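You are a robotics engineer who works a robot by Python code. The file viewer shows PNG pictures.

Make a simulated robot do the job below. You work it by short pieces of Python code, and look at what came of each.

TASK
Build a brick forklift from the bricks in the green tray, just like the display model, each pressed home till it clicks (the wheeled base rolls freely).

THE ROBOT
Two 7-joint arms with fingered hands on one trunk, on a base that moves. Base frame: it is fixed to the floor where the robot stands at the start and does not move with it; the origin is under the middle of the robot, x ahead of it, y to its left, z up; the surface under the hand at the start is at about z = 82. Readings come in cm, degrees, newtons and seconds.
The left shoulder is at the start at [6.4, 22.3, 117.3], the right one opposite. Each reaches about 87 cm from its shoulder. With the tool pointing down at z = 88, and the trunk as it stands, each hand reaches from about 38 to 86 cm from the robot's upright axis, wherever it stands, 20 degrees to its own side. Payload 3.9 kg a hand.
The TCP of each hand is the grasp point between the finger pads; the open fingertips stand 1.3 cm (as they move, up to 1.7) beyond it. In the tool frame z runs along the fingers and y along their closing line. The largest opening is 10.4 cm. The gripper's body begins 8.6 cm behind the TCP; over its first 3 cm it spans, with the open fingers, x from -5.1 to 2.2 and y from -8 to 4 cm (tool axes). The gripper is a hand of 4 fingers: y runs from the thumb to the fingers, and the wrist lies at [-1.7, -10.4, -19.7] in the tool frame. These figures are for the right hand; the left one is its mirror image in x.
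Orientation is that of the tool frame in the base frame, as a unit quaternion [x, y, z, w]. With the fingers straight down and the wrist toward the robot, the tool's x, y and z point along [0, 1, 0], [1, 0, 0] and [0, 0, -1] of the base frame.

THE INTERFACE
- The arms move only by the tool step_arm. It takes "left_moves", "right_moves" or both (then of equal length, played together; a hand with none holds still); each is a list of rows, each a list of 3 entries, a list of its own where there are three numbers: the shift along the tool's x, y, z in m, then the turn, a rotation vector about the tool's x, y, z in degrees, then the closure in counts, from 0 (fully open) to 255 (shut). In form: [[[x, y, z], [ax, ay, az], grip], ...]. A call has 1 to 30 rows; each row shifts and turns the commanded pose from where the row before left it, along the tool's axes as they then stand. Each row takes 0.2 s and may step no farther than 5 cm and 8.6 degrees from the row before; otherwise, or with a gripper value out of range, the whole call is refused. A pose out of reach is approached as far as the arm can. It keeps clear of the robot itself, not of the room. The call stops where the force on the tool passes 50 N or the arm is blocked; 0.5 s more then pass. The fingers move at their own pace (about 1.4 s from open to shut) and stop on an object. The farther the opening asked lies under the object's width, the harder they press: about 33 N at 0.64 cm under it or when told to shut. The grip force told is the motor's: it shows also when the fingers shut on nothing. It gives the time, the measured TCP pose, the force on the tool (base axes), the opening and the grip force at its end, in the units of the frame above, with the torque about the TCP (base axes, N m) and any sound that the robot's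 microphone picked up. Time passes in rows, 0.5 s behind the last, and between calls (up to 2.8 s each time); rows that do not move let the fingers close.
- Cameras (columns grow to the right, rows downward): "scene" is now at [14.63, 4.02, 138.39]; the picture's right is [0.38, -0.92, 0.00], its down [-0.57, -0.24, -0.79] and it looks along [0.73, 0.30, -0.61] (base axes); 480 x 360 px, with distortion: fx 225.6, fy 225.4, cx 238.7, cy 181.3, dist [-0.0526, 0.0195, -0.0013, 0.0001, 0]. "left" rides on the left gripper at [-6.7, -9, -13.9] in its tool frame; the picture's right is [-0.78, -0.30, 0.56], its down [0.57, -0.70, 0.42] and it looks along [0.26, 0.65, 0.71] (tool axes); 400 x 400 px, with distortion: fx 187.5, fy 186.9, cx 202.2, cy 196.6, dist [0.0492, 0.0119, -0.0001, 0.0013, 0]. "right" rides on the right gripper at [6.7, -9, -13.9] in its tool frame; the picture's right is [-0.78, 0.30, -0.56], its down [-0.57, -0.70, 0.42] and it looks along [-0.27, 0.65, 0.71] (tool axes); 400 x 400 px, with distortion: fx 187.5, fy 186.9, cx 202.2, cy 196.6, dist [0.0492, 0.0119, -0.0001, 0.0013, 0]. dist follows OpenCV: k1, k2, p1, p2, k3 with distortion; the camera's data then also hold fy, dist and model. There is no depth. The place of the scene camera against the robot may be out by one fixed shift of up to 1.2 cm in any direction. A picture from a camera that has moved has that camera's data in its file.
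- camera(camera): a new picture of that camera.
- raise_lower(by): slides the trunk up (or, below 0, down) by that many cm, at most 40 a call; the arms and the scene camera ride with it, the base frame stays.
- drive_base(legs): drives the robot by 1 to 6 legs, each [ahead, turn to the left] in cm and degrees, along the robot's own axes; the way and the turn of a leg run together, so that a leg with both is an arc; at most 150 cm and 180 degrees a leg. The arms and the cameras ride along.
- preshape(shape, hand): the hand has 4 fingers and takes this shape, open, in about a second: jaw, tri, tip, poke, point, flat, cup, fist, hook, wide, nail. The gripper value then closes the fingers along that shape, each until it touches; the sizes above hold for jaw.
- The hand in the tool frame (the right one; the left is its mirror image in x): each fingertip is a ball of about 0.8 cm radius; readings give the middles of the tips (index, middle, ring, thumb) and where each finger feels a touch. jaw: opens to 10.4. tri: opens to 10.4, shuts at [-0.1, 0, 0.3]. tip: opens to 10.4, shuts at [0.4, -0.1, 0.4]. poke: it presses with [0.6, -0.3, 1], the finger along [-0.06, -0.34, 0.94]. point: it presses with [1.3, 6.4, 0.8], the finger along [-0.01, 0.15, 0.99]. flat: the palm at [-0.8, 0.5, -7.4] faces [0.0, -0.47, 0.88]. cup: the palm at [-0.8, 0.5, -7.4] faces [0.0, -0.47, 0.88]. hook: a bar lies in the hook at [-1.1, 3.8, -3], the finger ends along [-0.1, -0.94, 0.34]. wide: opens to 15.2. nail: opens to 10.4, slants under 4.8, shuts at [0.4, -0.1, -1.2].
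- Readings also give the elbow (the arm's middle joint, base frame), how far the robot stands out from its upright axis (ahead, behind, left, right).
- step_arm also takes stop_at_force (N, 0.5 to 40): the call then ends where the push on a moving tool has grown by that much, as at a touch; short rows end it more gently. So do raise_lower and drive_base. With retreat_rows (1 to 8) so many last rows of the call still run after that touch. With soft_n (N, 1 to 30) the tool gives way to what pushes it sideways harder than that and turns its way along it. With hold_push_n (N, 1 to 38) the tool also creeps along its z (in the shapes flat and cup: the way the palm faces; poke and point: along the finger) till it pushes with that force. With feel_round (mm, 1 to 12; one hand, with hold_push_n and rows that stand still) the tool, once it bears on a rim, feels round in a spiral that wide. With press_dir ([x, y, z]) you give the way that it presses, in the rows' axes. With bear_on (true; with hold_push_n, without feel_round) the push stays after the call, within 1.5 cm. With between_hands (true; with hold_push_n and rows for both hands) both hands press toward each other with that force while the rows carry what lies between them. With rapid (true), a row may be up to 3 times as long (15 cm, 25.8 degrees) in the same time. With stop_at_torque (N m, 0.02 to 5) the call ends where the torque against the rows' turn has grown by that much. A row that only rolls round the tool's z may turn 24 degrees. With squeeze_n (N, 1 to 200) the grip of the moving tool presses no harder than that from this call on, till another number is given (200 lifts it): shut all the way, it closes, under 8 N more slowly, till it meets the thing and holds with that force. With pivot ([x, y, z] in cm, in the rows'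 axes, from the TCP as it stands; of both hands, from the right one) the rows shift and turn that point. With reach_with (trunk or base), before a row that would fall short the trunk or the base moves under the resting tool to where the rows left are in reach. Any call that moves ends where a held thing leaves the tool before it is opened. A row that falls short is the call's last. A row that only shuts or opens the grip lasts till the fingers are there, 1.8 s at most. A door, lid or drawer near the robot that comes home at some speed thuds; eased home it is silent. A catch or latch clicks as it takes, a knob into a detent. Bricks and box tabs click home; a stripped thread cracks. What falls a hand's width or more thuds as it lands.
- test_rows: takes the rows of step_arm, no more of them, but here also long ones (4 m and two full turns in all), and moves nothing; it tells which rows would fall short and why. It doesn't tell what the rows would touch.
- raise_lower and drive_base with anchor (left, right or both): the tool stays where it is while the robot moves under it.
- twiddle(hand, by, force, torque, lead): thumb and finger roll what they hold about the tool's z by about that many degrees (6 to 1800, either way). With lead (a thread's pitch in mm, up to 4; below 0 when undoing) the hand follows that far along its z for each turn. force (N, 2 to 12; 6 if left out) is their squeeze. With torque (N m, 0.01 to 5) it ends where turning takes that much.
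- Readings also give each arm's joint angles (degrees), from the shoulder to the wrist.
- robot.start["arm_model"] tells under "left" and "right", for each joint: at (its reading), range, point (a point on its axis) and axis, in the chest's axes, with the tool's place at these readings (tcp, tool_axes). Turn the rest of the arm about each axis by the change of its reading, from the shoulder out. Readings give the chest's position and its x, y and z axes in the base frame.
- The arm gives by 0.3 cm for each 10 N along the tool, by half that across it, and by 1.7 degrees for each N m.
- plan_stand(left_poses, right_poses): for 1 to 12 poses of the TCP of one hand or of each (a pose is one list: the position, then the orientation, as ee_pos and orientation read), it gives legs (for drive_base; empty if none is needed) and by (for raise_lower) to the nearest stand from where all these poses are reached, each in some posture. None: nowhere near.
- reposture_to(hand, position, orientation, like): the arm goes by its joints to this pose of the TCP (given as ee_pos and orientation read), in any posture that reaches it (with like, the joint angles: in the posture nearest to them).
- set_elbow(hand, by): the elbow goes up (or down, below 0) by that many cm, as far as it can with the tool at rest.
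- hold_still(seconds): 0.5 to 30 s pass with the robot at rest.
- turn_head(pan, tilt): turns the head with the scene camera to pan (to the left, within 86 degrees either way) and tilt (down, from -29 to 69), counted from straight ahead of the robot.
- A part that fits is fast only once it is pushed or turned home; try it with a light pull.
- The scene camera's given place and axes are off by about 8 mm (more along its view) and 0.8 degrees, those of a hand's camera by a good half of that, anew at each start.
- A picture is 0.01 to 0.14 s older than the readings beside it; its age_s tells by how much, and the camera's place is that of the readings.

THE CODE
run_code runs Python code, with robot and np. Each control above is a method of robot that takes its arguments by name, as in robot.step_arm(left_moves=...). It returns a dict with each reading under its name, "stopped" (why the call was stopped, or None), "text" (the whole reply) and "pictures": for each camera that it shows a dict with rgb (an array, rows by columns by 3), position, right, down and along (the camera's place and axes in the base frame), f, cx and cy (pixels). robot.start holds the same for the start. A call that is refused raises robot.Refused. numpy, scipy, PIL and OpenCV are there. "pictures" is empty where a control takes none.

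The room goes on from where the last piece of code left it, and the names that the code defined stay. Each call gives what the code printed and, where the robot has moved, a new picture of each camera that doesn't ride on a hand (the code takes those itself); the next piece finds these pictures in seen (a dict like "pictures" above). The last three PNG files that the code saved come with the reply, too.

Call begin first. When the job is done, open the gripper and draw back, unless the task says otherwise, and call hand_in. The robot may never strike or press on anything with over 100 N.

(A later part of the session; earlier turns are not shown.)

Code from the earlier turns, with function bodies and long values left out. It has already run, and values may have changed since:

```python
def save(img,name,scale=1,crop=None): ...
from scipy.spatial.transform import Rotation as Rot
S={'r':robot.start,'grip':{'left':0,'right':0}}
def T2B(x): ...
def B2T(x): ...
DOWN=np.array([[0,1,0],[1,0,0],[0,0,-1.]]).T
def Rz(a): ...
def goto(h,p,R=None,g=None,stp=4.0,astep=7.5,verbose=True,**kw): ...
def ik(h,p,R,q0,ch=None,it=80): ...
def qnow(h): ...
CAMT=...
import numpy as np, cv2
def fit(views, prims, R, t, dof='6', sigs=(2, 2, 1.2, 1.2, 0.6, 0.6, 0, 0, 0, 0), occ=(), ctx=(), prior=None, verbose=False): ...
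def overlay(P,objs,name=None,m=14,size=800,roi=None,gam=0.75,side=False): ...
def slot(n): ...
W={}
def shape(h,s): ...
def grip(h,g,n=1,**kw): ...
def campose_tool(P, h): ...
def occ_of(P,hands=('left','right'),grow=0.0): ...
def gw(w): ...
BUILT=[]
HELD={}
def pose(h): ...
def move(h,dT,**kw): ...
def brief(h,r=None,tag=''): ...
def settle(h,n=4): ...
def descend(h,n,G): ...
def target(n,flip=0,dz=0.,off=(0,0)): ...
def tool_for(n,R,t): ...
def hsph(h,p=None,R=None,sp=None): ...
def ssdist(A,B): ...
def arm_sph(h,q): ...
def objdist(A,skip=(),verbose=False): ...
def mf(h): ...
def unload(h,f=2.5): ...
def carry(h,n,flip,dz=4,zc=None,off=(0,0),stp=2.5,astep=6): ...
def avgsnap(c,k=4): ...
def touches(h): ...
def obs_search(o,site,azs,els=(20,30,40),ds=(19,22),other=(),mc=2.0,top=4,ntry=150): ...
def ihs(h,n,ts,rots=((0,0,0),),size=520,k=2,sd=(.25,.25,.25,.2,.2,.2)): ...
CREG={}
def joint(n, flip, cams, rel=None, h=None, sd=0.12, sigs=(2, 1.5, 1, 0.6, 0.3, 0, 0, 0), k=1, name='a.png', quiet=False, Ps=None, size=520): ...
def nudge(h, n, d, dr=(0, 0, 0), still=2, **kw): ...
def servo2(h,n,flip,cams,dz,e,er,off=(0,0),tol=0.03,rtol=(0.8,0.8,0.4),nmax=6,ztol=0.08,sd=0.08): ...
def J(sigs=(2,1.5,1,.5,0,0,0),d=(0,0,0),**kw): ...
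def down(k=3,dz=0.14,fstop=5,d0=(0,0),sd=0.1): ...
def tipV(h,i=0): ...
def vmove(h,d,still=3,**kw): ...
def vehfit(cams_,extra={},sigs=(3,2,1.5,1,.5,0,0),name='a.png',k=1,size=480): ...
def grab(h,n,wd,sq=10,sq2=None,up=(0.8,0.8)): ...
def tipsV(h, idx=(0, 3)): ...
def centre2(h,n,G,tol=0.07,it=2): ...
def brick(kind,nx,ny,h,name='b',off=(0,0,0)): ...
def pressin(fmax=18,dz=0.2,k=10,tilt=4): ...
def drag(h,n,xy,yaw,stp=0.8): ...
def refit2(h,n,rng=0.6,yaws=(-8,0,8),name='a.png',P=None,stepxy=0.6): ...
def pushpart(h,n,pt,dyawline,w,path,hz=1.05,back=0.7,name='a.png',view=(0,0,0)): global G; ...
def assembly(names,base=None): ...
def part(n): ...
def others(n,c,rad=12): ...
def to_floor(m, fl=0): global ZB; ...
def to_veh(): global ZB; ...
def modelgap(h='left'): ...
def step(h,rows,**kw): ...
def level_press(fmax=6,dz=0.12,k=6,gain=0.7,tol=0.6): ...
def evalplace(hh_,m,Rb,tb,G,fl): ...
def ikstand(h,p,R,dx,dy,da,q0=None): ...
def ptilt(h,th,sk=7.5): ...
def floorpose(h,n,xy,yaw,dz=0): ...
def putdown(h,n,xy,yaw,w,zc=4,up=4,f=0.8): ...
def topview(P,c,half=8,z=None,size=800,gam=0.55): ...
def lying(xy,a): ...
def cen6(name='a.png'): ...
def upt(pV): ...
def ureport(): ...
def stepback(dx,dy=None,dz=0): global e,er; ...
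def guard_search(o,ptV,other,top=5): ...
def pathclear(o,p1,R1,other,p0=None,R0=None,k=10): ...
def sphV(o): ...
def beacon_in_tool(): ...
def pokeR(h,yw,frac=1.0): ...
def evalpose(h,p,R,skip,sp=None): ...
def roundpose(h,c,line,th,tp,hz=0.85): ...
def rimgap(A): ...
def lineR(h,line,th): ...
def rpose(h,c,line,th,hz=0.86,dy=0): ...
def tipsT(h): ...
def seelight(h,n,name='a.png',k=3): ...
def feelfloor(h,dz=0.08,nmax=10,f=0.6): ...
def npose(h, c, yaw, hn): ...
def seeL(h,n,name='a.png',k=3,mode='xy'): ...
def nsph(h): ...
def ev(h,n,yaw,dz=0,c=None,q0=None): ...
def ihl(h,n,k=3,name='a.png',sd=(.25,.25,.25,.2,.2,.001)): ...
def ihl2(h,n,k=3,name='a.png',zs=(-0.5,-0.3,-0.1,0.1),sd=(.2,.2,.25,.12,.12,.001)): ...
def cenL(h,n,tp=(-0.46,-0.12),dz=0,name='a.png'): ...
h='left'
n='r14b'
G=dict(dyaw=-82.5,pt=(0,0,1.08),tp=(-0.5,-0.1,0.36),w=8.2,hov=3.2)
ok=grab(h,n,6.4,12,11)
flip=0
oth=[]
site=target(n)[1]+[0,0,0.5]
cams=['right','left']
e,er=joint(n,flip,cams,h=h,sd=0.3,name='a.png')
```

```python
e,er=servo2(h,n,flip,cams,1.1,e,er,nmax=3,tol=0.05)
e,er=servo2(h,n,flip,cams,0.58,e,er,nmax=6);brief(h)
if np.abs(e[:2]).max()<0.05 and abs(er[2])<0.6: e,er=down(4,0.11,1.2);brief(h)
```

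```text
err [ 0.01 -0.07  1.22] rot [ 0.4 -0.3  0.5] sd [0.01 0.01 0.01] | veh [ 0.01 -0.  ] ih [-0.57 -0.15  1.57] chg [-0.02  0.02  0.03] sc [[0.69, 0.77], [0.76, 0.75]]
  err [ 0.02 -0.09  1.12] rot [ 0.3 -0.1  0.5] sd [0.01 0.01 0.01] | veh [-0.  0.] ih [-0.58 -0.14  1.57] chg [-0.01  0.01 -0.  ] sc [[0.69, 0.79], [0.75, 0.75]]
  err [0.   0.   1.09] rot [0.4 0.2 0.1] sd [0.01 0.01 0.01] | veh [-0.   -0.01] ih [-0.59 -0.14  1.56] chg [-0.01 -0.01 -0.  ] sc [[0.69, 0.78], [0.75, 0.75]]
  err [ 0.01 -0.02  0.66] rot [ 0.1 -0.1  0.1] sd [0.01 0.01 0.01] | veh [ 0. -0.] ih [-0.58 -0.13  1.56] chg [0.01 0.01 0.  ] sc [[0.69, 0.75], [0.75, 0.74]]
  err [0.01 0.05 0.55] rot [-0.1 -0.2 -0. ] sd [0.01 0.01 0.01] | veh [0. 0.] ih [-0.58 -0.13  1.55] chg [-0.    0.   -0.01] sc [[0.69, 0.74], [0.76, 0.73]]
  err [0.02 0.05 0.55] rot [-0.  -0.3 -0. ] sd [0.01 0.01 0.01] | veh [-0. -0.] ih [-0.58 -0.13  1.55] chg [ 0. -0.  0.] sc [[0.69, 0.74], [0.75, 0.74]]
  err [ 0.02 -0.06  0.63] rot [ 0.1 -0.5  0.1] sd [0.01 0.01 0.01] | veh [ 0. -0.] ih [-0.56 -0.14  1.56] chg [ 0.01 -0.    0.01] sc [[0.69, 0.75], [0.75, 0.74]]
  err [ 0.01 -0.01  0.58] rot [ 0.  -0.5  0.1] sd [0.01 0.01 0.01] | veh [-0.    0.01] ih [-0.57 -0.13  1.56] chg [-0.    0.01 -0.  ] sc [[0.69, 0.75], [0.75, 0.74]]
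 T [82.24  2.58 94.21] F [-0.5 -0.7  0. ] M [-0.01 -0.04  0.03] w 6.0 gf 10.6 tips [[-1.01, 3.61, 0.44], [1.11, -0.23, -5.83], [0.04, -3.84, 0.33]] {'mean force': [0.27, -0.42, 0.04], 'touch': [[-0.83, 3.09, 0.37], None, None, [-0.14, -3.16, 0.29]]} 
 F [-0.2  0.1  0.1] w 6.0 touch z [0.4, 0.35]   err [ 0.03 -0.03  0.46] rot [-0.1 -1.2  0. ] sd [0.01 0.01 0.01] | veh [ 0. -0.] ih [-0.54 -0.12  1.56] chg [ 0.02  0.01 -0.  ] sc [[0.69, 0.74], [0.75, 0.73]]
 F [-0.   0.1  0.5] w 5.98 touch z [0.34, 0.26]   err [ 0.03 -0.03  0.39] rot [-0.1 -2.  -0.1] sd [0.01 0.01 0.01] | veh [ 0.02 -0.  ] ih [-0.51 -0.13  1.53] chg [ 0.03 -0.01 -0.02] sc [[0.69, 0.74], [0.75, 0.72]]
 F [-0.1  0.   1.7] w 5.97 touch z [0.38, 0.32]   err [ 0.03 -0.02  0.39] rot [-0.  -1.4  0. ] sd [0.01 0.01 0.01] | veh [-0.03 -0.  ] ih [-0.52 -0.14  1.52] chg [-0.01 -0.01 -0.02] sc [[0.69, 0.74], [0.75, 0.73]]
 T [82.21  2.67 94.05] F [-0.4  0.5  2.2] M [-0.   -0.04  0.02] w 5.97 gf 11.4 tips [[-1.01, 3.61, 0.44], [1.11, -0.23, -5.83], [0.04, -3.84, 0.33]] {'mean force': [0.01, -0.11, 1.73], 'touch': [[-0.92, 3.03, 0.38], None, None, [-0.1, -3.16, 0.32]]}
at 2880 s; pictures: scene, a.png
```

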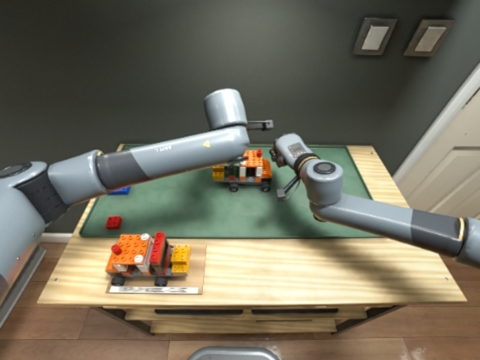

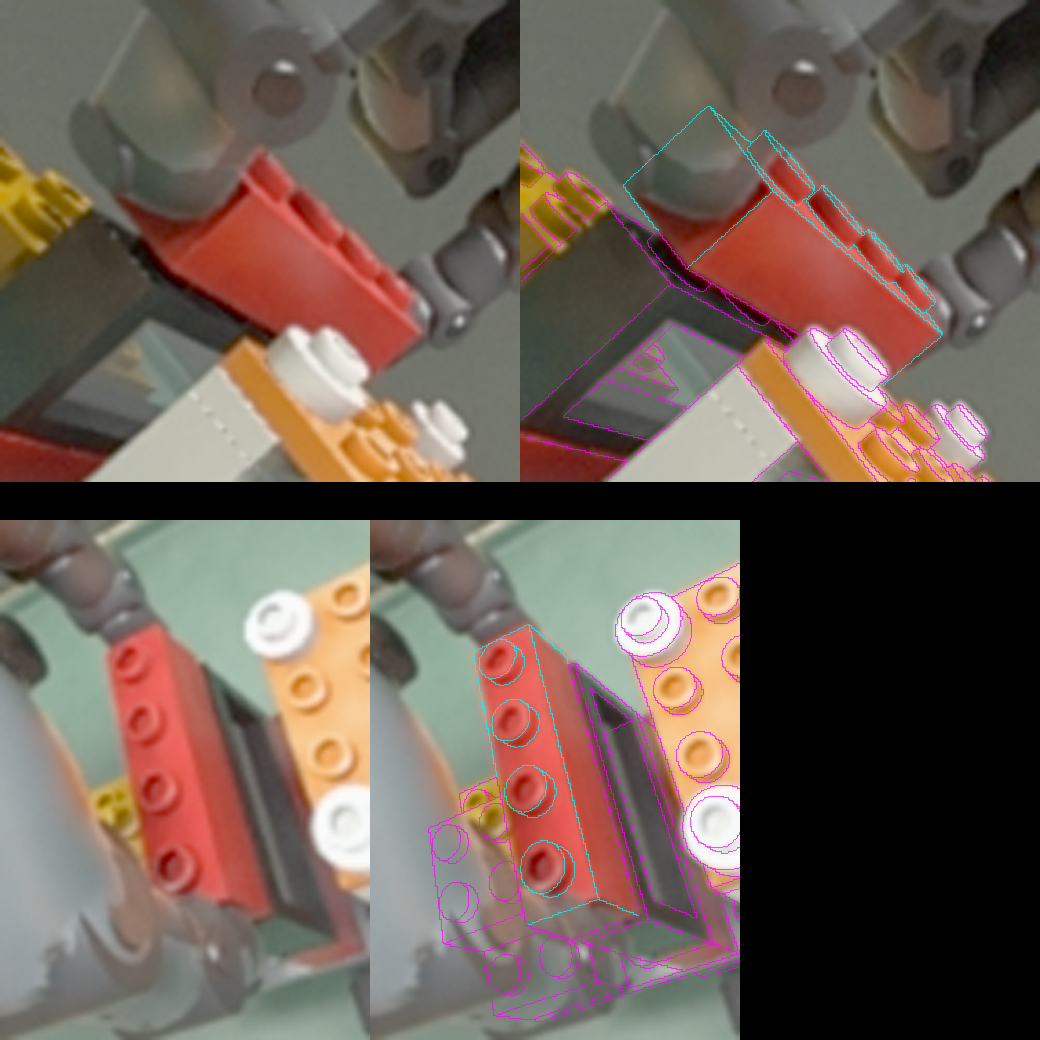

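```python
r=nudge(h,n,[0,0,0.2],still=3);e,er=J(d=[0,0,0.1],sigs=(1,.5,0,0,0),sd=0.1)
e,er=servo2(h,n,flip,cams,0.5,e,er,nmax=5,tol=0.018,ztol=0.06,off=(-0.005,0.0))
e,er=down(4,0.1,1.2);brief(h)
```

```text
err [ 0.02 -0.03  0.4 ] rot [-0.2 -1.6 -0.2] sd [0.01 0.01 0.01] | veh [ 0.02 -0.  ] ih [-0.53 -0.13  1.54] chg [-0.    0.01  0.03] sc [[0.69, 0.72], [0.75, 0.72]]
  err [0.04 0.02 0.55] rot [0.1 0.8 0. ] sd [0.01 0.01 0.01] | veh [-0.01  0.  ] ih [-0.57 -0.14  1.56] chg [-0.04 -0.01  0.01] sc [[0.69, 0.75], [0.76, 0.75]]
  err [-0.01 -0.01  0.51] rot [ 0.2 -0.4  0.3] sd [0.01 0.01 0.01] | veh [-0.  0.] ih [-0.53 -0.13  1.57] chg [0.04 0.01 0.01] sc [[0.69, 0.76], [0.75, 0.74]]
 F [0.3 0.1 0.3] w 5.97 touch z [0.38, 0.31]   err [ 0.02 -0.02  0.41] rot [ 0.1 -0.7  0.1] sd [0.01 0.01 0.01] | veh [-0.04 -0.01] ih [-0.53 -0.13  1.56] chg [ 0.    0.01 -0.01] sc [[0.69, 0.75], [0.75, 0.74]]
 F [ 0.2 -1.3  1.7] w 5.97 touch z [0.49, 0.28]   err [ 0.01 -0.02  0.39] rot [-0.2 -0.  -0. ] sd [0.01 0.01 0.01] | veh [-0.01  0.01] ih [-0.55 -0.1   1.53] chg [-0.02  0.03 -0.03] sc [[0.69, 0.74], [0.75, 0.74]]
 T [82.25  2.66 93.98] F [1.8 0.6 2.2] M [-0.04 -0.03  0.01] w 5.97 gf 10.9 tips [[-1.01, 3.61, 0.44], [1.11, -0.23, -5.83], [0.04, -3.84, 0.33]] {'mean force': [1.13, 0.66, 1.71], 'touch': [[-0.9, 3.05, 0.49], None, None, [-0.17, -3.23, 0.28]]}
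at 2885 s; pictures: scene, a.png
```

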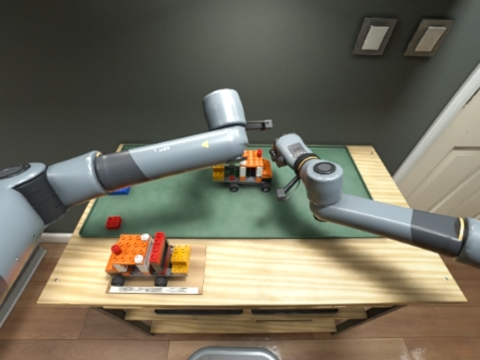

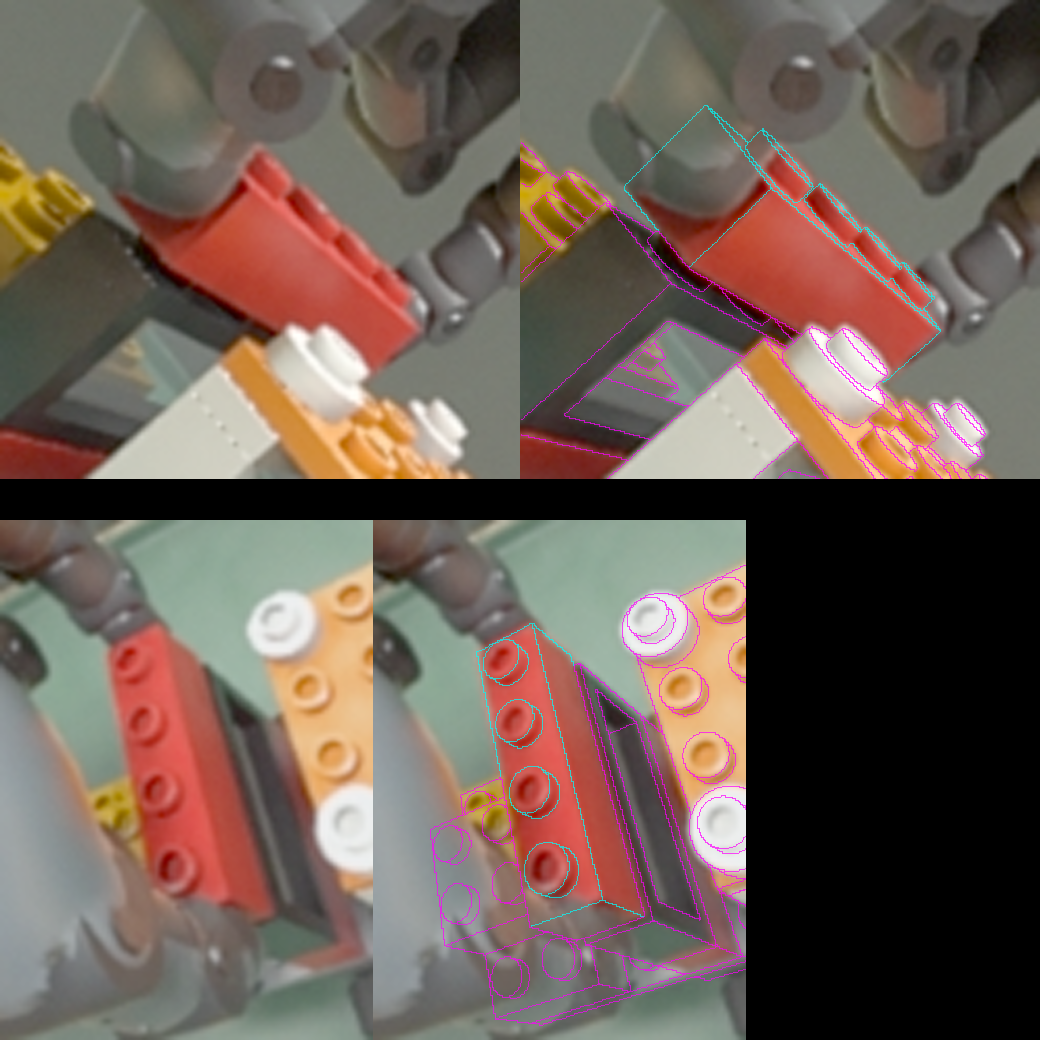

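```python
r=nudge(h,n,[0,-0.05,0.0],still=3);print(W['base'][0].T@T2B(mf(h)))
o='right';move(o,[0,-7,4],verbose=False,stop_at_force=4);shape(o,'point');settle(o,2)
r=settle(h,3);print(W['base'][0].T@T2B(mf(h)),S['r'][o+'_fingertips'],B2T(pose(o)[0]))
oth=np.r_[hsph(h),arm_sph(h,qnow(h))]
GS=guard_search(o,(-1.6,1.6,7.04+0.9+0.6),oth,top=8)
for g_ in GS:
    cp=g_[1]+g_[2]@CAMT[o][0];dv=target(n)[1]-cp;print(B2T(cp).round(1),np.linalg.norm(dv).round(1),((g_[2]@CAMT[o][1].T).T@dv/np.linalg.norm(dv)).round(2))
```

```text
[ 0.03 -0.65  2.48]
[-0.13 -0.63  2.79] [[1.28, 6.27, -0.02], [-1.08, -0.69, -5.65], [-3.0, -0.94, -6.12], [1.93, 3.03, -2.53]] [ 84.18 -19.15  96.4 ]
[ 83.2 -11.   94.8] (-150, 55, 280) hand 3.4 obj 2.6 [ 74.  68. -88.  87. -37.  35.  67.] 57
[ 83.8 -10.7  94.1] (-135, 55, 260) hand 4.7 obj 2.4 [ 65.  61. -75.  76. -37.  49.  61.] 66
[75.1 -4.  91.3] (-150, 45, 160) hand 4.7 obj 2.4 [ 14.  35. -50. 121. -24. -62. 100.] 23
[75.1 -6.3 91.3] (-165, 55, 200) hand 3.2 obj 2.3 [ 28.  48. -59. 124. -12. -68.  86.] 20
[75.1 -6.7 91.4] (-150, 55, 180) hand 3.7 obj 2.2 [ 28.  56. -57. 126.  -5. -55.  88.] 18
[74.9 -4.1 91.6] (-165, 55, 180) hand 2.9 obj 2.4 [ 24.  33. -55. 120. -18. -82.  94.] 24
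[75.9 -8.3 91.5] (-165, 55, 220) hand 3.3 obj 2.2 [ 34.  62. -63. 125.  -6. -51.  76.] 19
[74.7 -4.6 91.9] (-150, 55, 160) hand 3.1 obj 2.2 [ 25.  42. -54. 125.  -8. -72.  96.] 19
[ 72.3 -22.9 102.4] 28.8 [ 0.07 -0.14  0.99]
[ 74.9 -24.4 101.4] 29.0 [ 0.06 -0.11  0.99]
[ 61.3  -1.  102.2] 23.3 [-0.28 -0.04  0.96]
[ 60.8  -1.6 100.9] 23.5 [-0.27 -0.18  0.95]
[ 60.8  -4.7 101.8] 24.5 [-0.25 -0.16  0.96]
[ 62.7   2.3 103. ] 22.3 [-0.3  -0.1   0.95]
[60.1 -6.3 99.6] 24.8 [-0.21 -0.23  0.95]
[ 62.4  -0.7 104.2] 23.4 [-0.28 -0.09  0.95]
at 2892 s; pictures: scene
```

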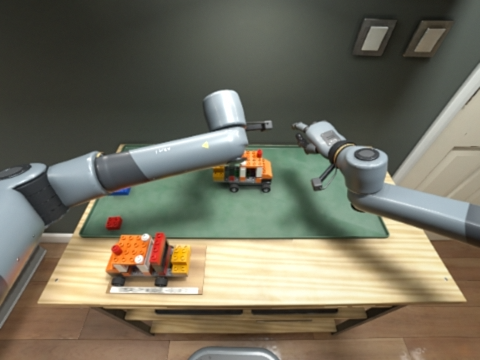

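```python
for k in (1,2,3,4):
    g_=GS[k];p1,R1=g_[1],g_[2];pa=p1+T2B([-2,-6,4]);pb=p1+[0,0,1.5]
    print(k,np.degrees(Rot.from_matrix(R1@pose(o)[1].T).magnitude()).round(),pathclear(o,pa,R1,oth),pathclear(o,pb,R1,oth,pa,R1),pathclear(o,p1,R1,oth,pb,R1),ik(o,pa,R1,qnow(o))[0].round(),ssdist(arm_sph(o,g_[8]),oth).round(1))
print(qnow(o))
```

```text
1 81.0 [5.7 5. ] [3.9 0.9] [3.9 0.3] [ 60.  70. -67.  81. -39.  56.  62.] 12.6
2 52.0 [5.6 5.7] [3.4 0.9] [3.4 0.3] [  5.  40. -38. 133. -17. -61.  90.] 11.5
3 29.0 [4.4 5.6] [1.8 0.9] [1.8 0.3] [ 18.  59. -46. 136.  -5. -65.  80.] 10.1
4 31.0 [5.3 5.6] [2.4 0.9] [2.4 0.3] [ 20.  70. -46. 136.   3. -50.  86.] 10.4
[ 39.2  76.2 -62.8 114.2 -17.5 -31.9  86.7]
at 2892 s; pictures: none, as the robot has not moved
```

```python
g_=GS[2];p1,R1=g_[1],g_[2];pa=p1+T2B([0,-6,4]);pb=p1+[0,0,1.0]
print(pathclear(o,pa,R1,oth),pathclear(o,pb,R1,oth,pa,R1))
goto(o,pa,R1,stp=2,astep=4,stop_at_force=5);print(qnow(o),B2T(S['r']['right_elbow']),ssdist(arm_sph(o,qnow(o)),oth),W['base'][0].T@T2B(mf(h)))
goto(o,pb,R1,stp=1.5,stop_at_force=3);settle(o,3);settle(h,3);print(qnow(o),tipV(o),W['base'][0].T@T2B(mf(h)))
CREG.clear();vehfit(cams,name='b.png');print(tipV(o));e,er=J(sigs=(1.5,1,.5,0,0,0),sd=0.1)
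```

```text
[5.  4.8] [3.8 0.8]
right at T [ 75.08 -10.04  95.17] err 0.10 0.0 F [-0.4, 0.5, 0.6] w 9.62
[ 26.1  62.8 -56.9 131.2 -12.7 -61.5 117.4] [ 39.13 -45.86 104.87] 13.07446826785226 [0.26 0.11 0.  ]
right at T [75.09 -4.03 92.22] err 0.06 0.1 F [0.8, 0.4, 0.4] w 9.62
[ 29.7  49.6 -63.7 123.9 -18.5 -67.1 117. ] [-1.55  1.68  9.45] [0.28 0.13 0.57]
  veh right [82.22 -3.66 85.68] yaw 91.0 [0.58]
  veh left [82.35 -3.54 85.68] yaw 91.4 [0.7]
[-1.4   1.63  9.45]
  err [-0.   -0.    0.36] rot [0.9 0.1 0.2] sd [0.02 0.04 0.05] | veh [ 0.03 -0.08] ih [-0.56 -0.13  1.56] chg [-0.01 -0.04  0.03] sc [[0.59, 0.7], [0.7, 0.75]]
at 2903 s; pictures: scene, b.png, a.png
```

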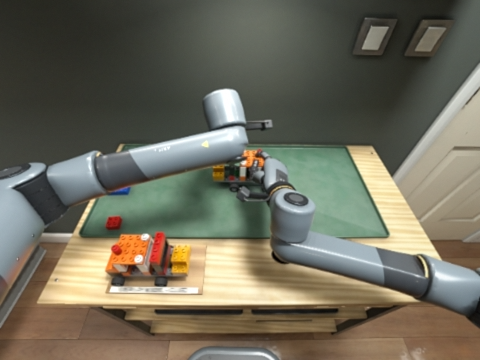

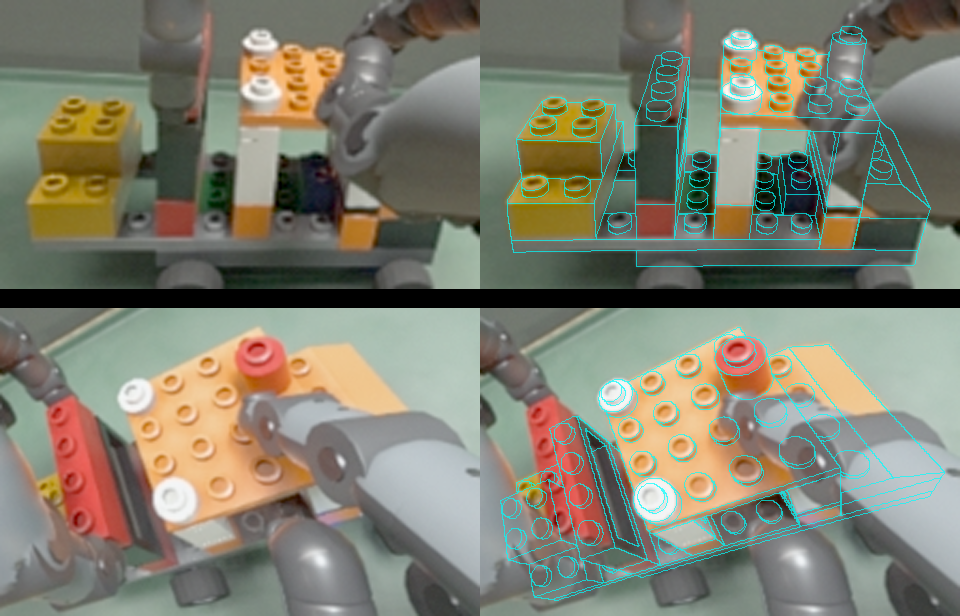

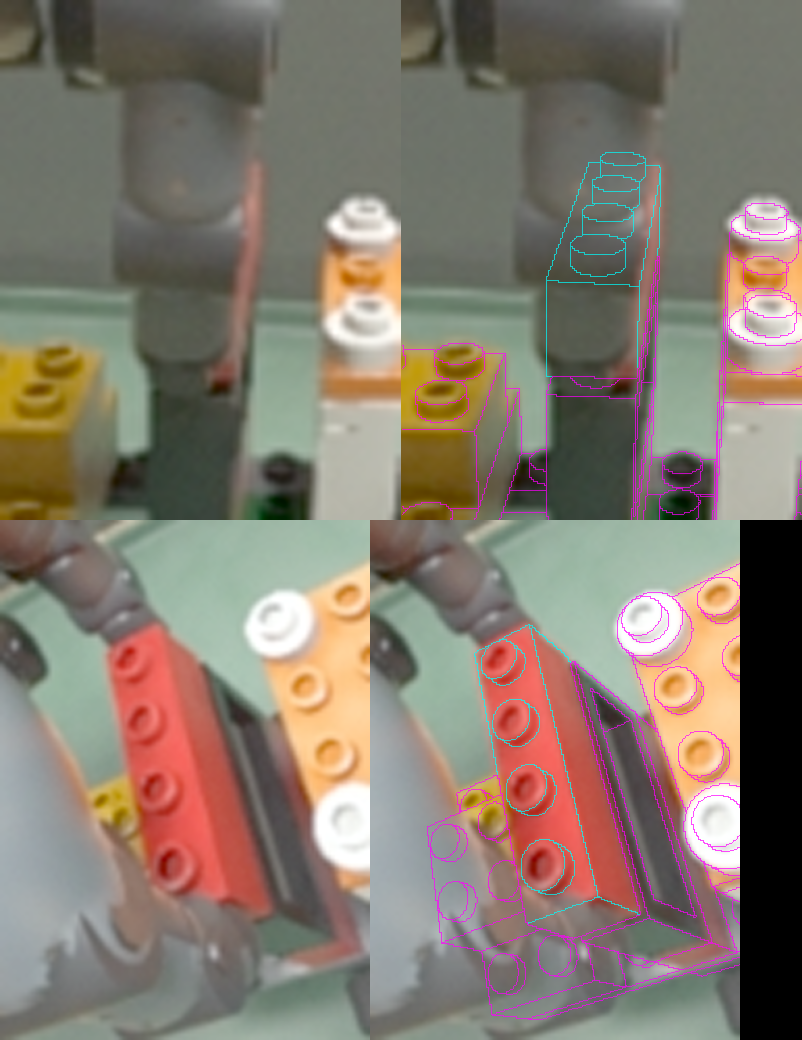

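```python
Rb,tb=W['base'];A=hsph(o);cpt=tb+Rb@tipV(o);far=np.linalg.norm(A[:,:3]-cpt,axis=1)>2.5;print(objdist(A[far]-[0,0,1.5,0]))
vmove(o,[-0.15,0.05,-0.9],still=3,stop_at_force=2);print(tipV(o),mf(o))
for i in range(10):
    r=vmove(o,[0,0,-0.1],still=4);F=Rb.T@T2B(mf(o));print(tipV(o),F.round(1),touches(o),r.get('heard',''))
    if F[2]>1.6 or r.get('heard'): break
settle(h,4);print(Rb.T@T2B(mf(h)))
e,er=J(sigs=(1.5,1,.5,0,0,0),sd=0.1)
```

```text
(np.float64(1.8697885687717355), 'base')
[-1.46  1.7   8.6 ] [ 0.27  0.08 -0.06]
[-1.49  1.7   8.48] [-0.1 -0.  -0.5] [] 
[-1.68  1.66  8.42] [ 0.3 -0.3 -0.1] [] 
[-1.5   1.67  8.16] [-0.1 -0.1  0.1] [] 
[-1.56  1.61  8.19] [-0.2 -0.1 -0.1] [] 
[-1.76  1.65  7.93] [-0.   0.1  0.1] [] 
[-1.47  1.61  7.94] [ 0.1  0.2 -0.1] [] 
[-1.49  1.62  7.84] [0.1 0.2 0.5] [] 
[-1.48  1.69  7.83] [ 0.2 -0.1  0.5] [[0.99, 5.8, 0.21]] 
[-1.49  1.76  7.71] [-0.2 -0.2  1.2] [[1.03, 6.41, 0.33]] 
[-1.49  1.73  7.66] [ 0.2 -0.9  2. ] [[1.04, 6.13, 0.25]] 
[-0.09  0.04  0.58]
  err [0.01 0.01 0.36] rot [1.1 1.2 0.3] sd [0.02 0.03 0.04] | veh [-0.01  0.02] ih [-0.56 -0.15  1.55] chg [-0.01 -0.01 -0.01] sc [[0.63, 0.75], [0.74, 0.74]]
at 2916 s; pictures: scene, a.png
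```

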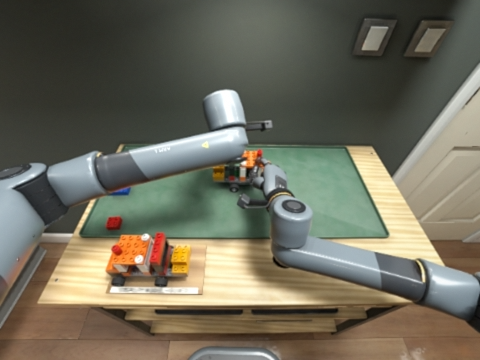

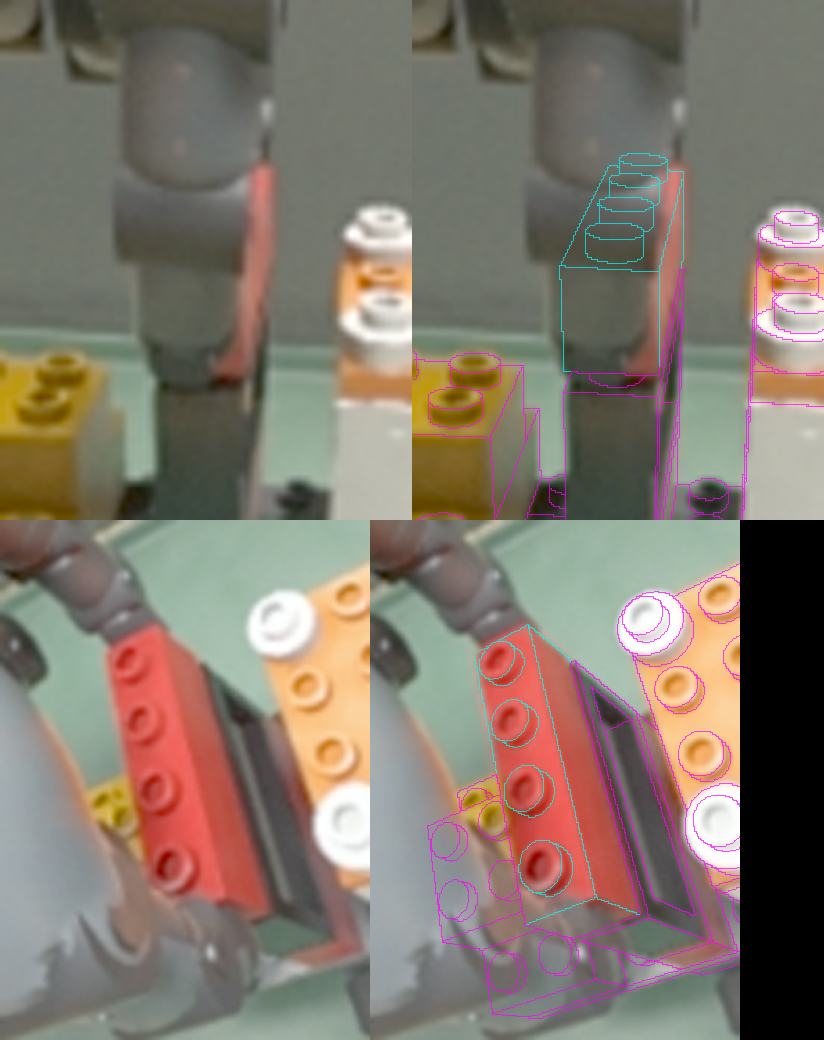

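```python
e,er=level_press(fmax=7,dz=0.13,k=6,gain=0.4,tol=1.8);brief(h);print(Rb.T@T2B(mf(o)),touches(o))
```

```text
F [ 0.2 -0.2  2.2] dr [-0. -0. -0.] w 5.96   err [0.02 0.   0.35] rot [1.  1.2 0.3] sd [0.02 0.03 0.04] | veh [-0.03  0.  ] ih [-0.57 -0.14  1.55] chg [-0.01  0.01 -0.  ] sc [[0.62, 0.68], [0.74, 0.75]]
 F [ 0.4 -0.2  4.2] dr [-0. -0. -0.] w 5.96   err [ 0.01 -0.01  0.34] rot [0.9 0.7 0.3] sd [0.02 0.03 0.04] | veh [0.03 0.01] ih [-0.56 -0.13  1.53] chg [ 0.01  0.01 -0.02] sc [[0.62, 0.71], [0.73, 0.74]]
 F [ 0.6 -0.2  6.6] dr [-0. -0. -0.] w 5.96   err [-0.    0.01  0.34] rot [1.  1.  0.3] sd [0.02 0.03 0.04] | veh [-0.01 -0.01] ih [-0.57 -0.15  1.47] chg [-0.   -0.02 -0.05] sc [[0.62, 0.69], [0.73, 0.74]]
 F [0.4 0.3 7.5] dr [-0. -0. -0.] w 5.92   err [-0.04 -0.01  0.31] rot [0.8 0.9 0.1] sd [0.02 0.03 0.04] | veh [ 0.01 -0.01] ih [-0.56 -0.15  1.48] chg [0. 0. 0.] sc [[0.62, 0.78], [0.74, 0.75]]
 T [82.32  2.57 93.72] F [-0.2 -0.6  6.7] M [-0.04  0.03 -0.03] w 5.92 gf 11.2 tips [[-1.0, 3.64, 0.36], [1.11, -0.23, -5.83], [0.04, -3.84, 0.33]] {'mean force': [-0.41, 0.29, 7.48], 'touch': [[-0.88, 3.05, 0.32], None, None, [-0.07, -3.13, 0.24]]} 
[-0.72 -1.68  1.76] [[1.11, 5.86, 0.19]]
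at 2921 s; pictures: scene, a.png
```

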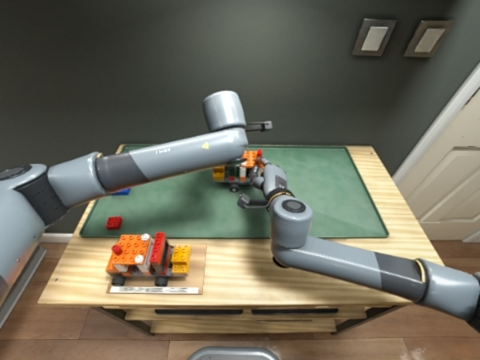

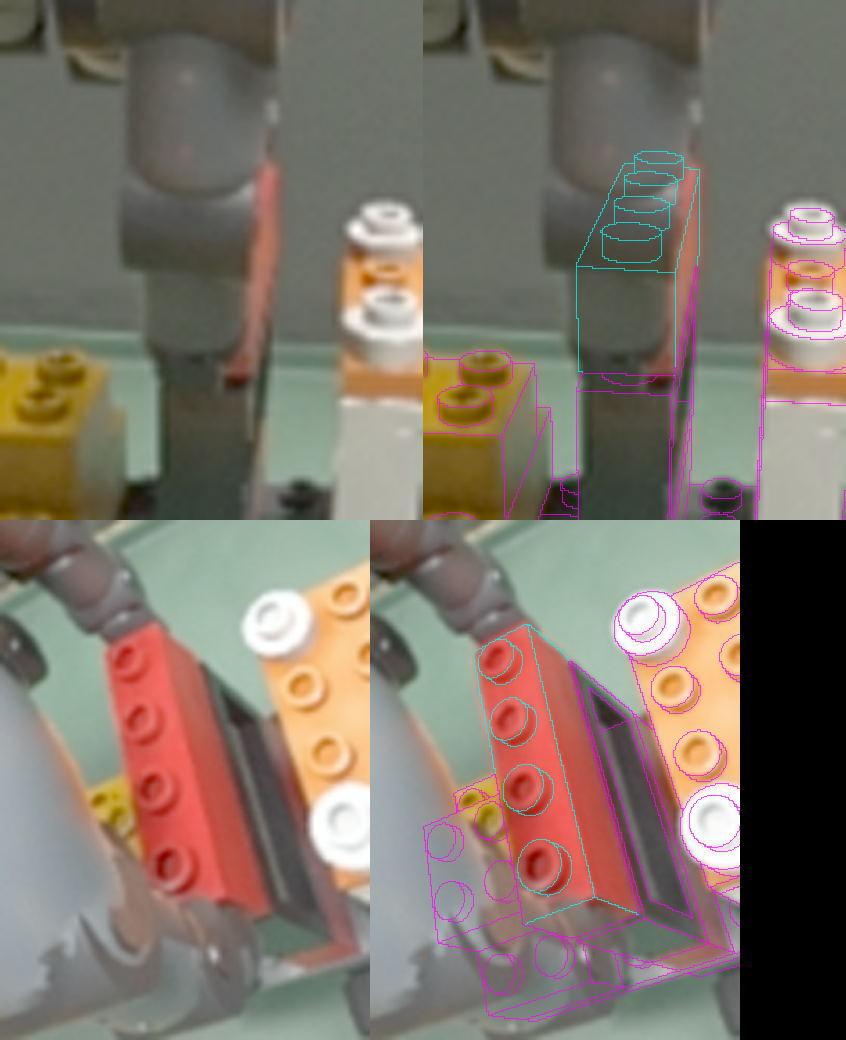

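```python
e,er=level_press(fmax=13,dz=0.13,k=6,gain=0.4,tol=1.8);brief(h);print(Rb.T@T2B(mf(o)),touches(o))
```

```text
F [ 0.6 -0.1  8.4] dr [-0. -0. -0.] w 5.95   err [-0.05 -0.01  0.31] rot [0.5 1.1 0.2] sd [0.02 0.03 0.05] | veh [-0.  0.] ih [-0.57 -0.14  1.45] chg [-0.01  0.01 -0.02] sc [[0.63, 0.75], [0.73, 0.75]]
 F [0.3 0.1 9.4] dr [-0. -0. -0.] w 5.91   err [-0.01 -0.06  0.19] rot [0.3 2.6 0.3] sd [0.03 0.04 0.05] | veh [ 0.06 -0.05] ih [-0.57 -0.11  1.47] chg [0.   0.03 0.02] sc [[0.62, 0.67], [0.73, 0.76]]
 F [0.9 0.3 8.9] dr [-0. -1. -0.] w 5.91   err [ 0.03 -0.15  0.06] rot [-0.1  3.  -0.1] sd [0.03 0.04 0.06] | veh [-0.03  0.04] ih [-0.53 -0.03  1.35] chg [ 0.04  0.08 -0.12] sc [[0.62, 0.66], [0.73, 0.76]]
 F [0.6 0.5 9.2] dr [ 0.  -1.2  0. ] w 5.91   err [ 0.1  -0.21 -0.02] rot [-0.4  2.8 -0.5] sd [0.03 0.05 0.06] | veh [ 0.02 -0.03] ih [-0.49  0.03  1.34] chg [ 0.04  0.06 -0.01] sc [[0.63, None], [0.74, 0.76]]
 F [0.3 0.3 9.5] dr [ 0.  -1.1  0. ] w 5.91   err [ 0.14 -0.26 -0.1 ] rot [-0.8  3.2 -0.6] sd [0.04 0.05 0.06] | veh [0.   0.02] ih [-0.48  0.08  1.31] chg [ 0.01  0.05 -0.03] sc [[0.62, None], [0.75, 0.75]]
 T [82.31  2.52 93.24] F [0.6 0.2 9.6] M [-0.08 -0.06 -0.02] w 5.91 gf 10.9 tips [[-1.0, 3.64, 0.36], [1.11, -0.23, -5.83], [0.04, -3.84, 0.33]] {'mean force': [-0.38, 0.19, 9.49], 'touch': [[-0.92, 3.01, 0.32], None, None, [-0.14, -3.23, 0.3]]} 
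[-0.39 -1.52  1.46] [[1.08, 5.81, 0.13]]
at 2928 s; pictures: scene, a.png
```

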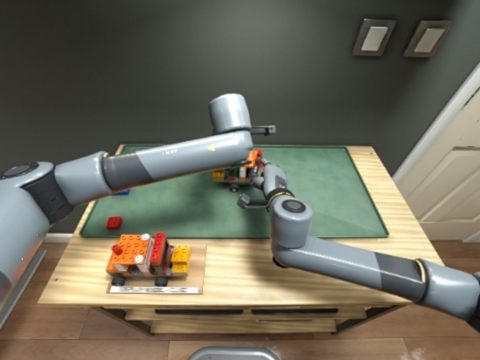

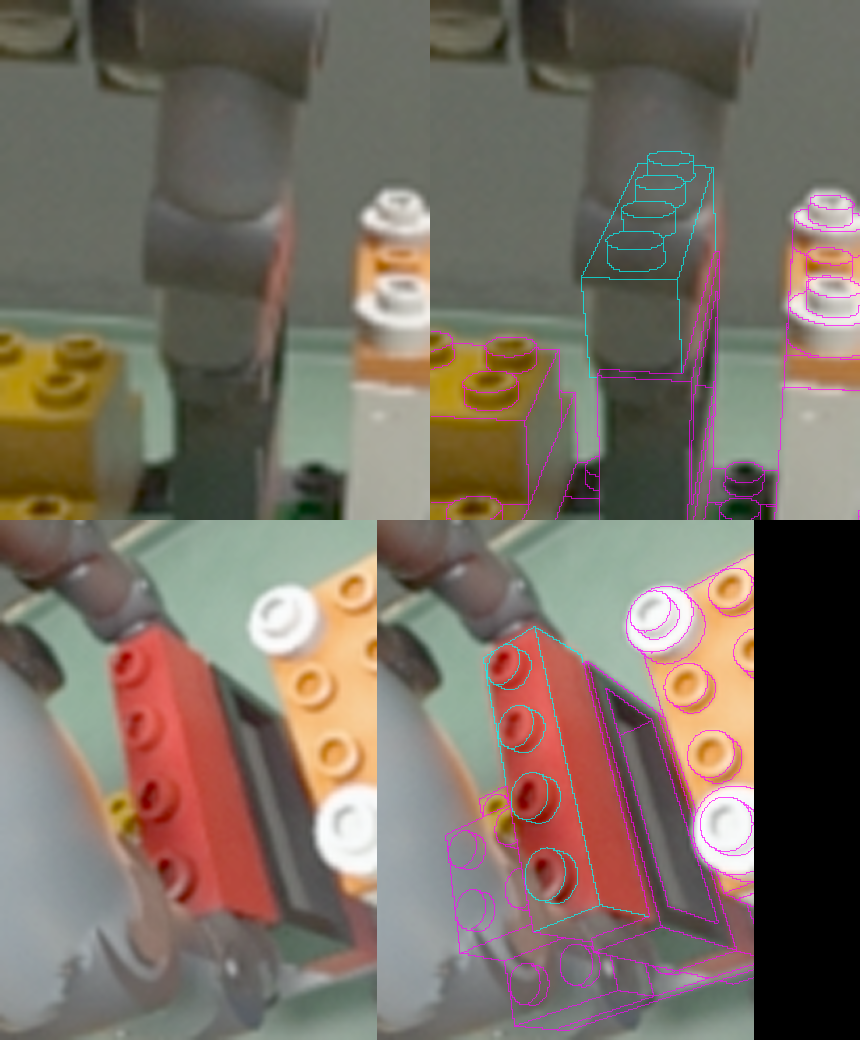

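```python
def onstud(c,n,z0=0.3,name='a.png'):
    P=avgsnap(c,4);V=assembly(BUILT);occ=occ_of(P,grow=0.05)
    R0,t0=target(n,flip,z0)
    Rv,tv,inf=fit([P],V,*W['base'],'6',sigs=(1.5,1,.5,0,0),occ=occ+[(part(n),R0,t0)],prior=(*W['base'],(.3,.3,.3,.02,.02,.02)))
    R0=Rv@Rz(flip);t0=tv+Rv@(slot(n)+[0,0,z0])
    R2,t2,inf2=fit([P],part(n),R0,t0,'6',sigs=(1.5,1,.5,0,0),occ=occ+[(V,Rv,tv)],prior=(R0,t0,(.005,.005,.3,.05,.05,.002)))
    print(c,'rel',Rv.T@(t2-tv)-slot(n),np.degrees(Rot.from_matrix(Rv.T@R2@Rz(flip).T).as_rotvec()).round(1),inf['sc'],inf2['sc'],'veh tilt',np.degrees(Rot.from_matrix(W['base'][0].T@Rv).as_rotvec()).round(1))
    if name: overlay(P,[(part(n),R2,t2)],name,m=15,size=650,side=True,gam=0.5)
    return P,R2,t2
P,R2,t2=onstud('left',n,0.3);P,R2,t2=onstud('left',n,0.15);print(tipV(h,0),tipV(h,3))
```

```text
left rel [-0.   -0.    0.22] [1.2 2.2 0. ] [0.75] [0.76] veh tilt [-0.2 -0.1  0.2]
left rel [-0.   -0.    0.21] [1.3 2.3 0. ] [0.75] [0.75] veh tilt [-0.2 -0.1  0.2]
[ 5.68 -3.85  7.17] [5.59 3.7  7.23]
at 2928 s; pictures: a.png
```

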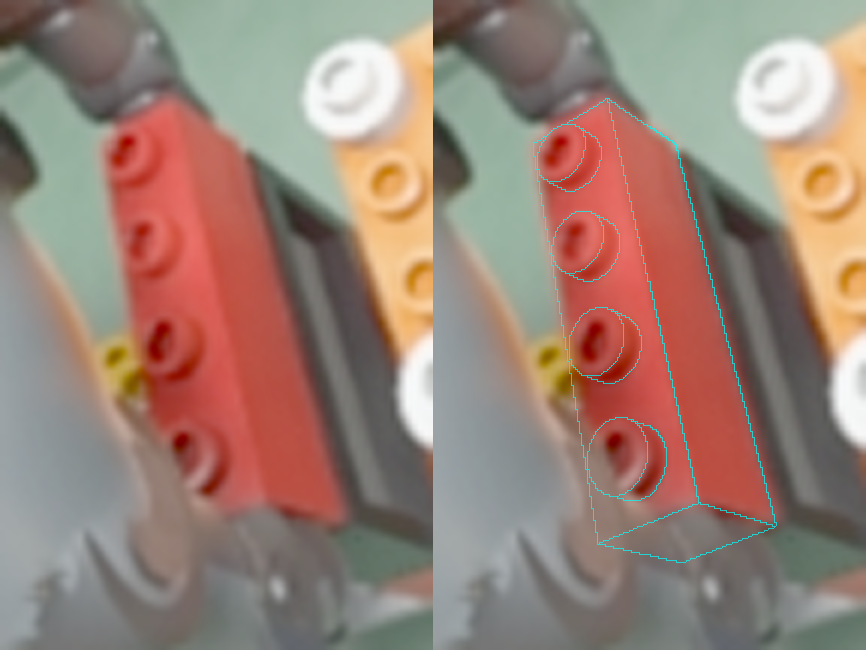

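```python
unload(h,0.6)
r=grip(h,gw(7.0),3);settle(h,3);brief(h);print(tipV(h,0),tipV(h,3))
assert not touches(h)
P,R2,t2=onstud('left',n,0.22,name=None)
Rb,tb=W['base'];Rt=Rb@Rz(flip)@Rz(G['dyaw']+1.0)@DOWN;ft=np.array(S['r'][h+'_fingertips']);c=np.array([-0.5,-0.1,0.36])
p=tb+Rb@(slot(n)+[0.03,0,0.22+1.35])-Rt@c
print(Rb.T@(p-pose(h)[0]),np.degrees(Rot.from_matrix(Rt@pose(h)[1].T).as_rotvec()))
goto(h,p,Rt,stp=0.5,astep=1.5,stop_at_force=3);settle(h,3);print(tipV(h,0),tipV(h,3),touches(h),Rb.T@T2B(mf(o)))
P,R2,t2=onstud('left',n,0.22);pc,Rc=campose_tool(P,h);print('in tool',Rc.T@(t2+R2@[0,0,1.35]-pc))
```

```text
T [82.22  2.49 93.42] F [0.5 1.7 0.7] M [ 0.03 -0.06 -0.01] w 5.9 gf 11.2 tips [[-1.0, 3.64, 0.36], [1.11, -0.23, -5.83], [0.04, -3.84, 0.33]] {'mean force': [0.14, 0.59, 0.63], 'touch': [[-0.88, 3.09, 0.39], None, None, [-0.11, -3.27, 0.36]]} 
 T [82.22  2.49 93.4 ] F [ 0.1 -0.8 -0.6] M [ 0.02 -0.02 -0.02] w 7.18 gf 0.1 tips [[-1.11, 4.19, 0.51], [1.1, -0.45, -4.62], [-0.01, -4.37, 0.31]] {'mean force': [0.0, 0.3, 0.03]} 
[ 5.64 -4.31  7.16] [5.43 4.32 7.42]
left rel [-0.   -0.    0.21] [1.2 2.4 0. ] [0.74] [0.73] veh tilt [-0.1 -0.1  0. ]
[0.04 0.02 0.38] [-1.52 -0.9  -0.16]
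left at T [82.23  2.55 93.94] err 0.07 0.2 F [0.5, -0.2, 0.1] w 7.18
[ 5.77 -4.3   7.56] [5.57 4.32 7.85] [] [-0.21 -0.59  1.74]
left rel [-0.   -0.    0.23] [1.1 2.5 0. ] [0.74] [0.75] veh tilt [-0.2 -0.1  0.1]
in tool [-0.48 -0.14  0.13]
at 2934 s; pictures: scene, a.png
```

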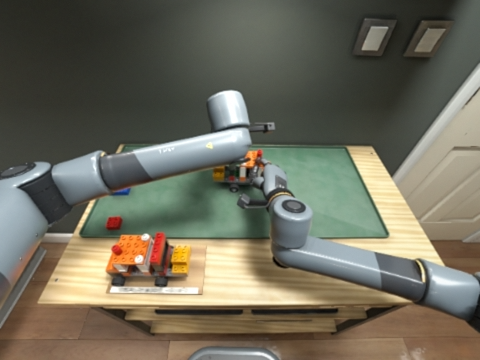

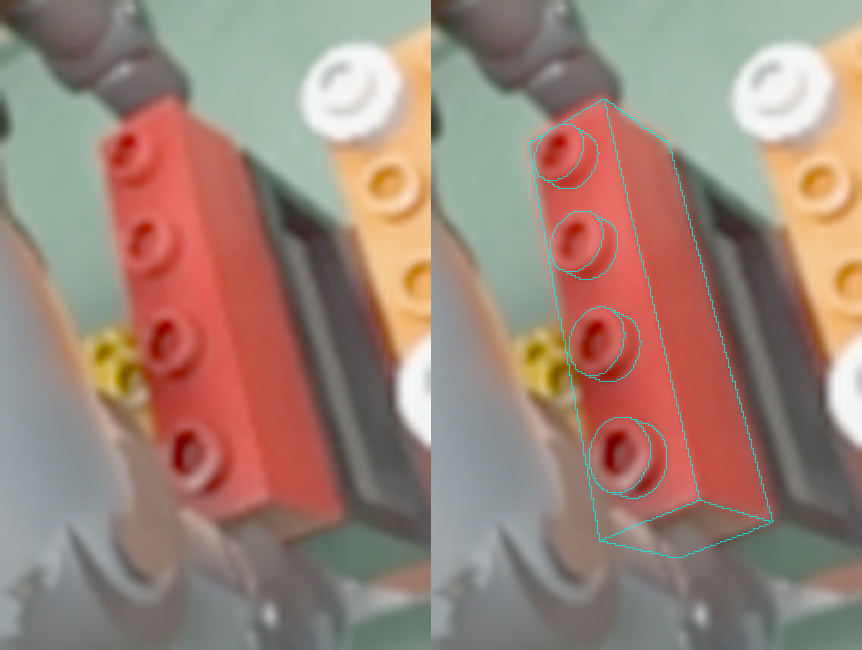

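```python
vmove(h,[-0.12,0,0.15],still=3)
r=grip(h,255,squeeze_n=10);r=grip(h,255,squeeze_n=18);settle(h,3);brief(h);print(tipV(h,0),tipV(h,3),Rb.T@T2B(mf(h)))
P,R2,t2=onstud('left',n,0.22,name=None);pc,Rc=campose_tool(P,h);HELD[n]=(h,Rc.T@R2,Rc.T@(t2-pc))
for i in range(9):
    r=vmove(h,[0,0,-0.14],still=4);F=Rb.T@T2B(mf(h));print(F.round(1),tipV(h,0)[2].round(2),tipV(h,3)[2].round(2),r.get('heard',''),'guard',(Rb.T@T2B(mf(o))).round(1),end=' ')
    P,R2,t2=onstud('left',n,0.15)
    if r.get('heard') or F[2]>16 or r['stopped']: break
```

```text
T [82.21  2.43 93.83] F [ 0.5 -0.5 -1. ] M [0.   0.03 0.07] w 5.8 gf 18.0 tips [[-0.97, 3.49, 0.44], [1.17, -0.38, -5.76], [0.03, -3.84, 0.26]] {'mean force': [0.26, -0.42, 0.22], 'touch': [[-0.88, 3.08, 0.36], None, None, [0.03, -3.26, 0.25]]} 
[ 5.61 -3.59  7.67] [5.48 3.81 7.92] [-0.49 -0.09  0.22]
left rel [-0.   -0.    0.24] [ 1.1  4.  -0. ] [0.74] [0.77] veh tilt [-0.1 -0.  -0. ]
[-0.3  0.1  1.6] 7.64 7.89  guard [ 0.2 -0.7  1.8] left rel [-0.   -0.    0.22] [1.3 4.2 0. ] [0.74] [0.77] veh tilt [-0.2  0.  -0. ]
[ 0.2 -0.6  3.6] 7.64 7.89  guard [ 0.2 -0.5  1.6] left rel [-0.   -0.    0.21] [1.3 4.1 0. ] [0.74] [0.77] veh tilt [-0.2 -0.   0.1]
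[-0.3 -0.1  5.4] 7.62 7.87  guard [-0.1 -1.   1.8] left rel [-0.   -0.    0.22] [1.4 4.  0. ] [0.75] [0.77] veh tilt [-0.3 -0.2 -0.2]
[ 1.1 -0.2  6.9] 7.62 7.84  guard [-0.7 -0.9  1.5] left rel [-0.   -0.    0.19] [ 1.5  4.1 -0. ] [0.73] [0.77] veh tilt [-0.3 -0.6 -0.2]
[0.9 0.3 8. ] 7.51 7.71  guard [-0.8 -0.8  1.3] left rel [-0.   -0.    0.19] [ 1.2  3.8 -0. ] [0.73] [0.77] veh tilt [-0.2 -0.4 -0.3]
[0.7 0.7 9.8] 7.54 7.72  guard [-0.5 -1.1  0.6] left rel [-0.   -0.    0.15] [ 0.5  3.1 -0. ] [0.75] [0.77] veh tilt [-0.1 -0.2 -0.6]
[0.5 0.4 9.7] 7.32 7.34  guard [-0.7 -0.7  1.2] left rel [-0.   -0.    0.04] [0.4 2.8 0. ] [0.73] [0.77] veh tilt [-0.2 -0.3 -0.5]
[ 0.7  0.4 10.8] 7.38 7.4  guard [-0.8 -0.9  1.3] left rel [-0.   -0.    0.02] [0.3 0.1 0. ] [0.74] [0.76] veh tilt [-0.1 -0.1 -0.6]
  EXTRA {'heard': 'click'}
[ 0.5  0.7 11.6] 7.39 7.73 click guard [-0.5 -1.1  0.8] left rel [-0.    0.   -0.04] [ 1.  -0.7 -0. ] [0.74] [0.74] veh tilt [-0.3 -0.6 -0.7]
at 2949 s; pictures: scene, a.png
```

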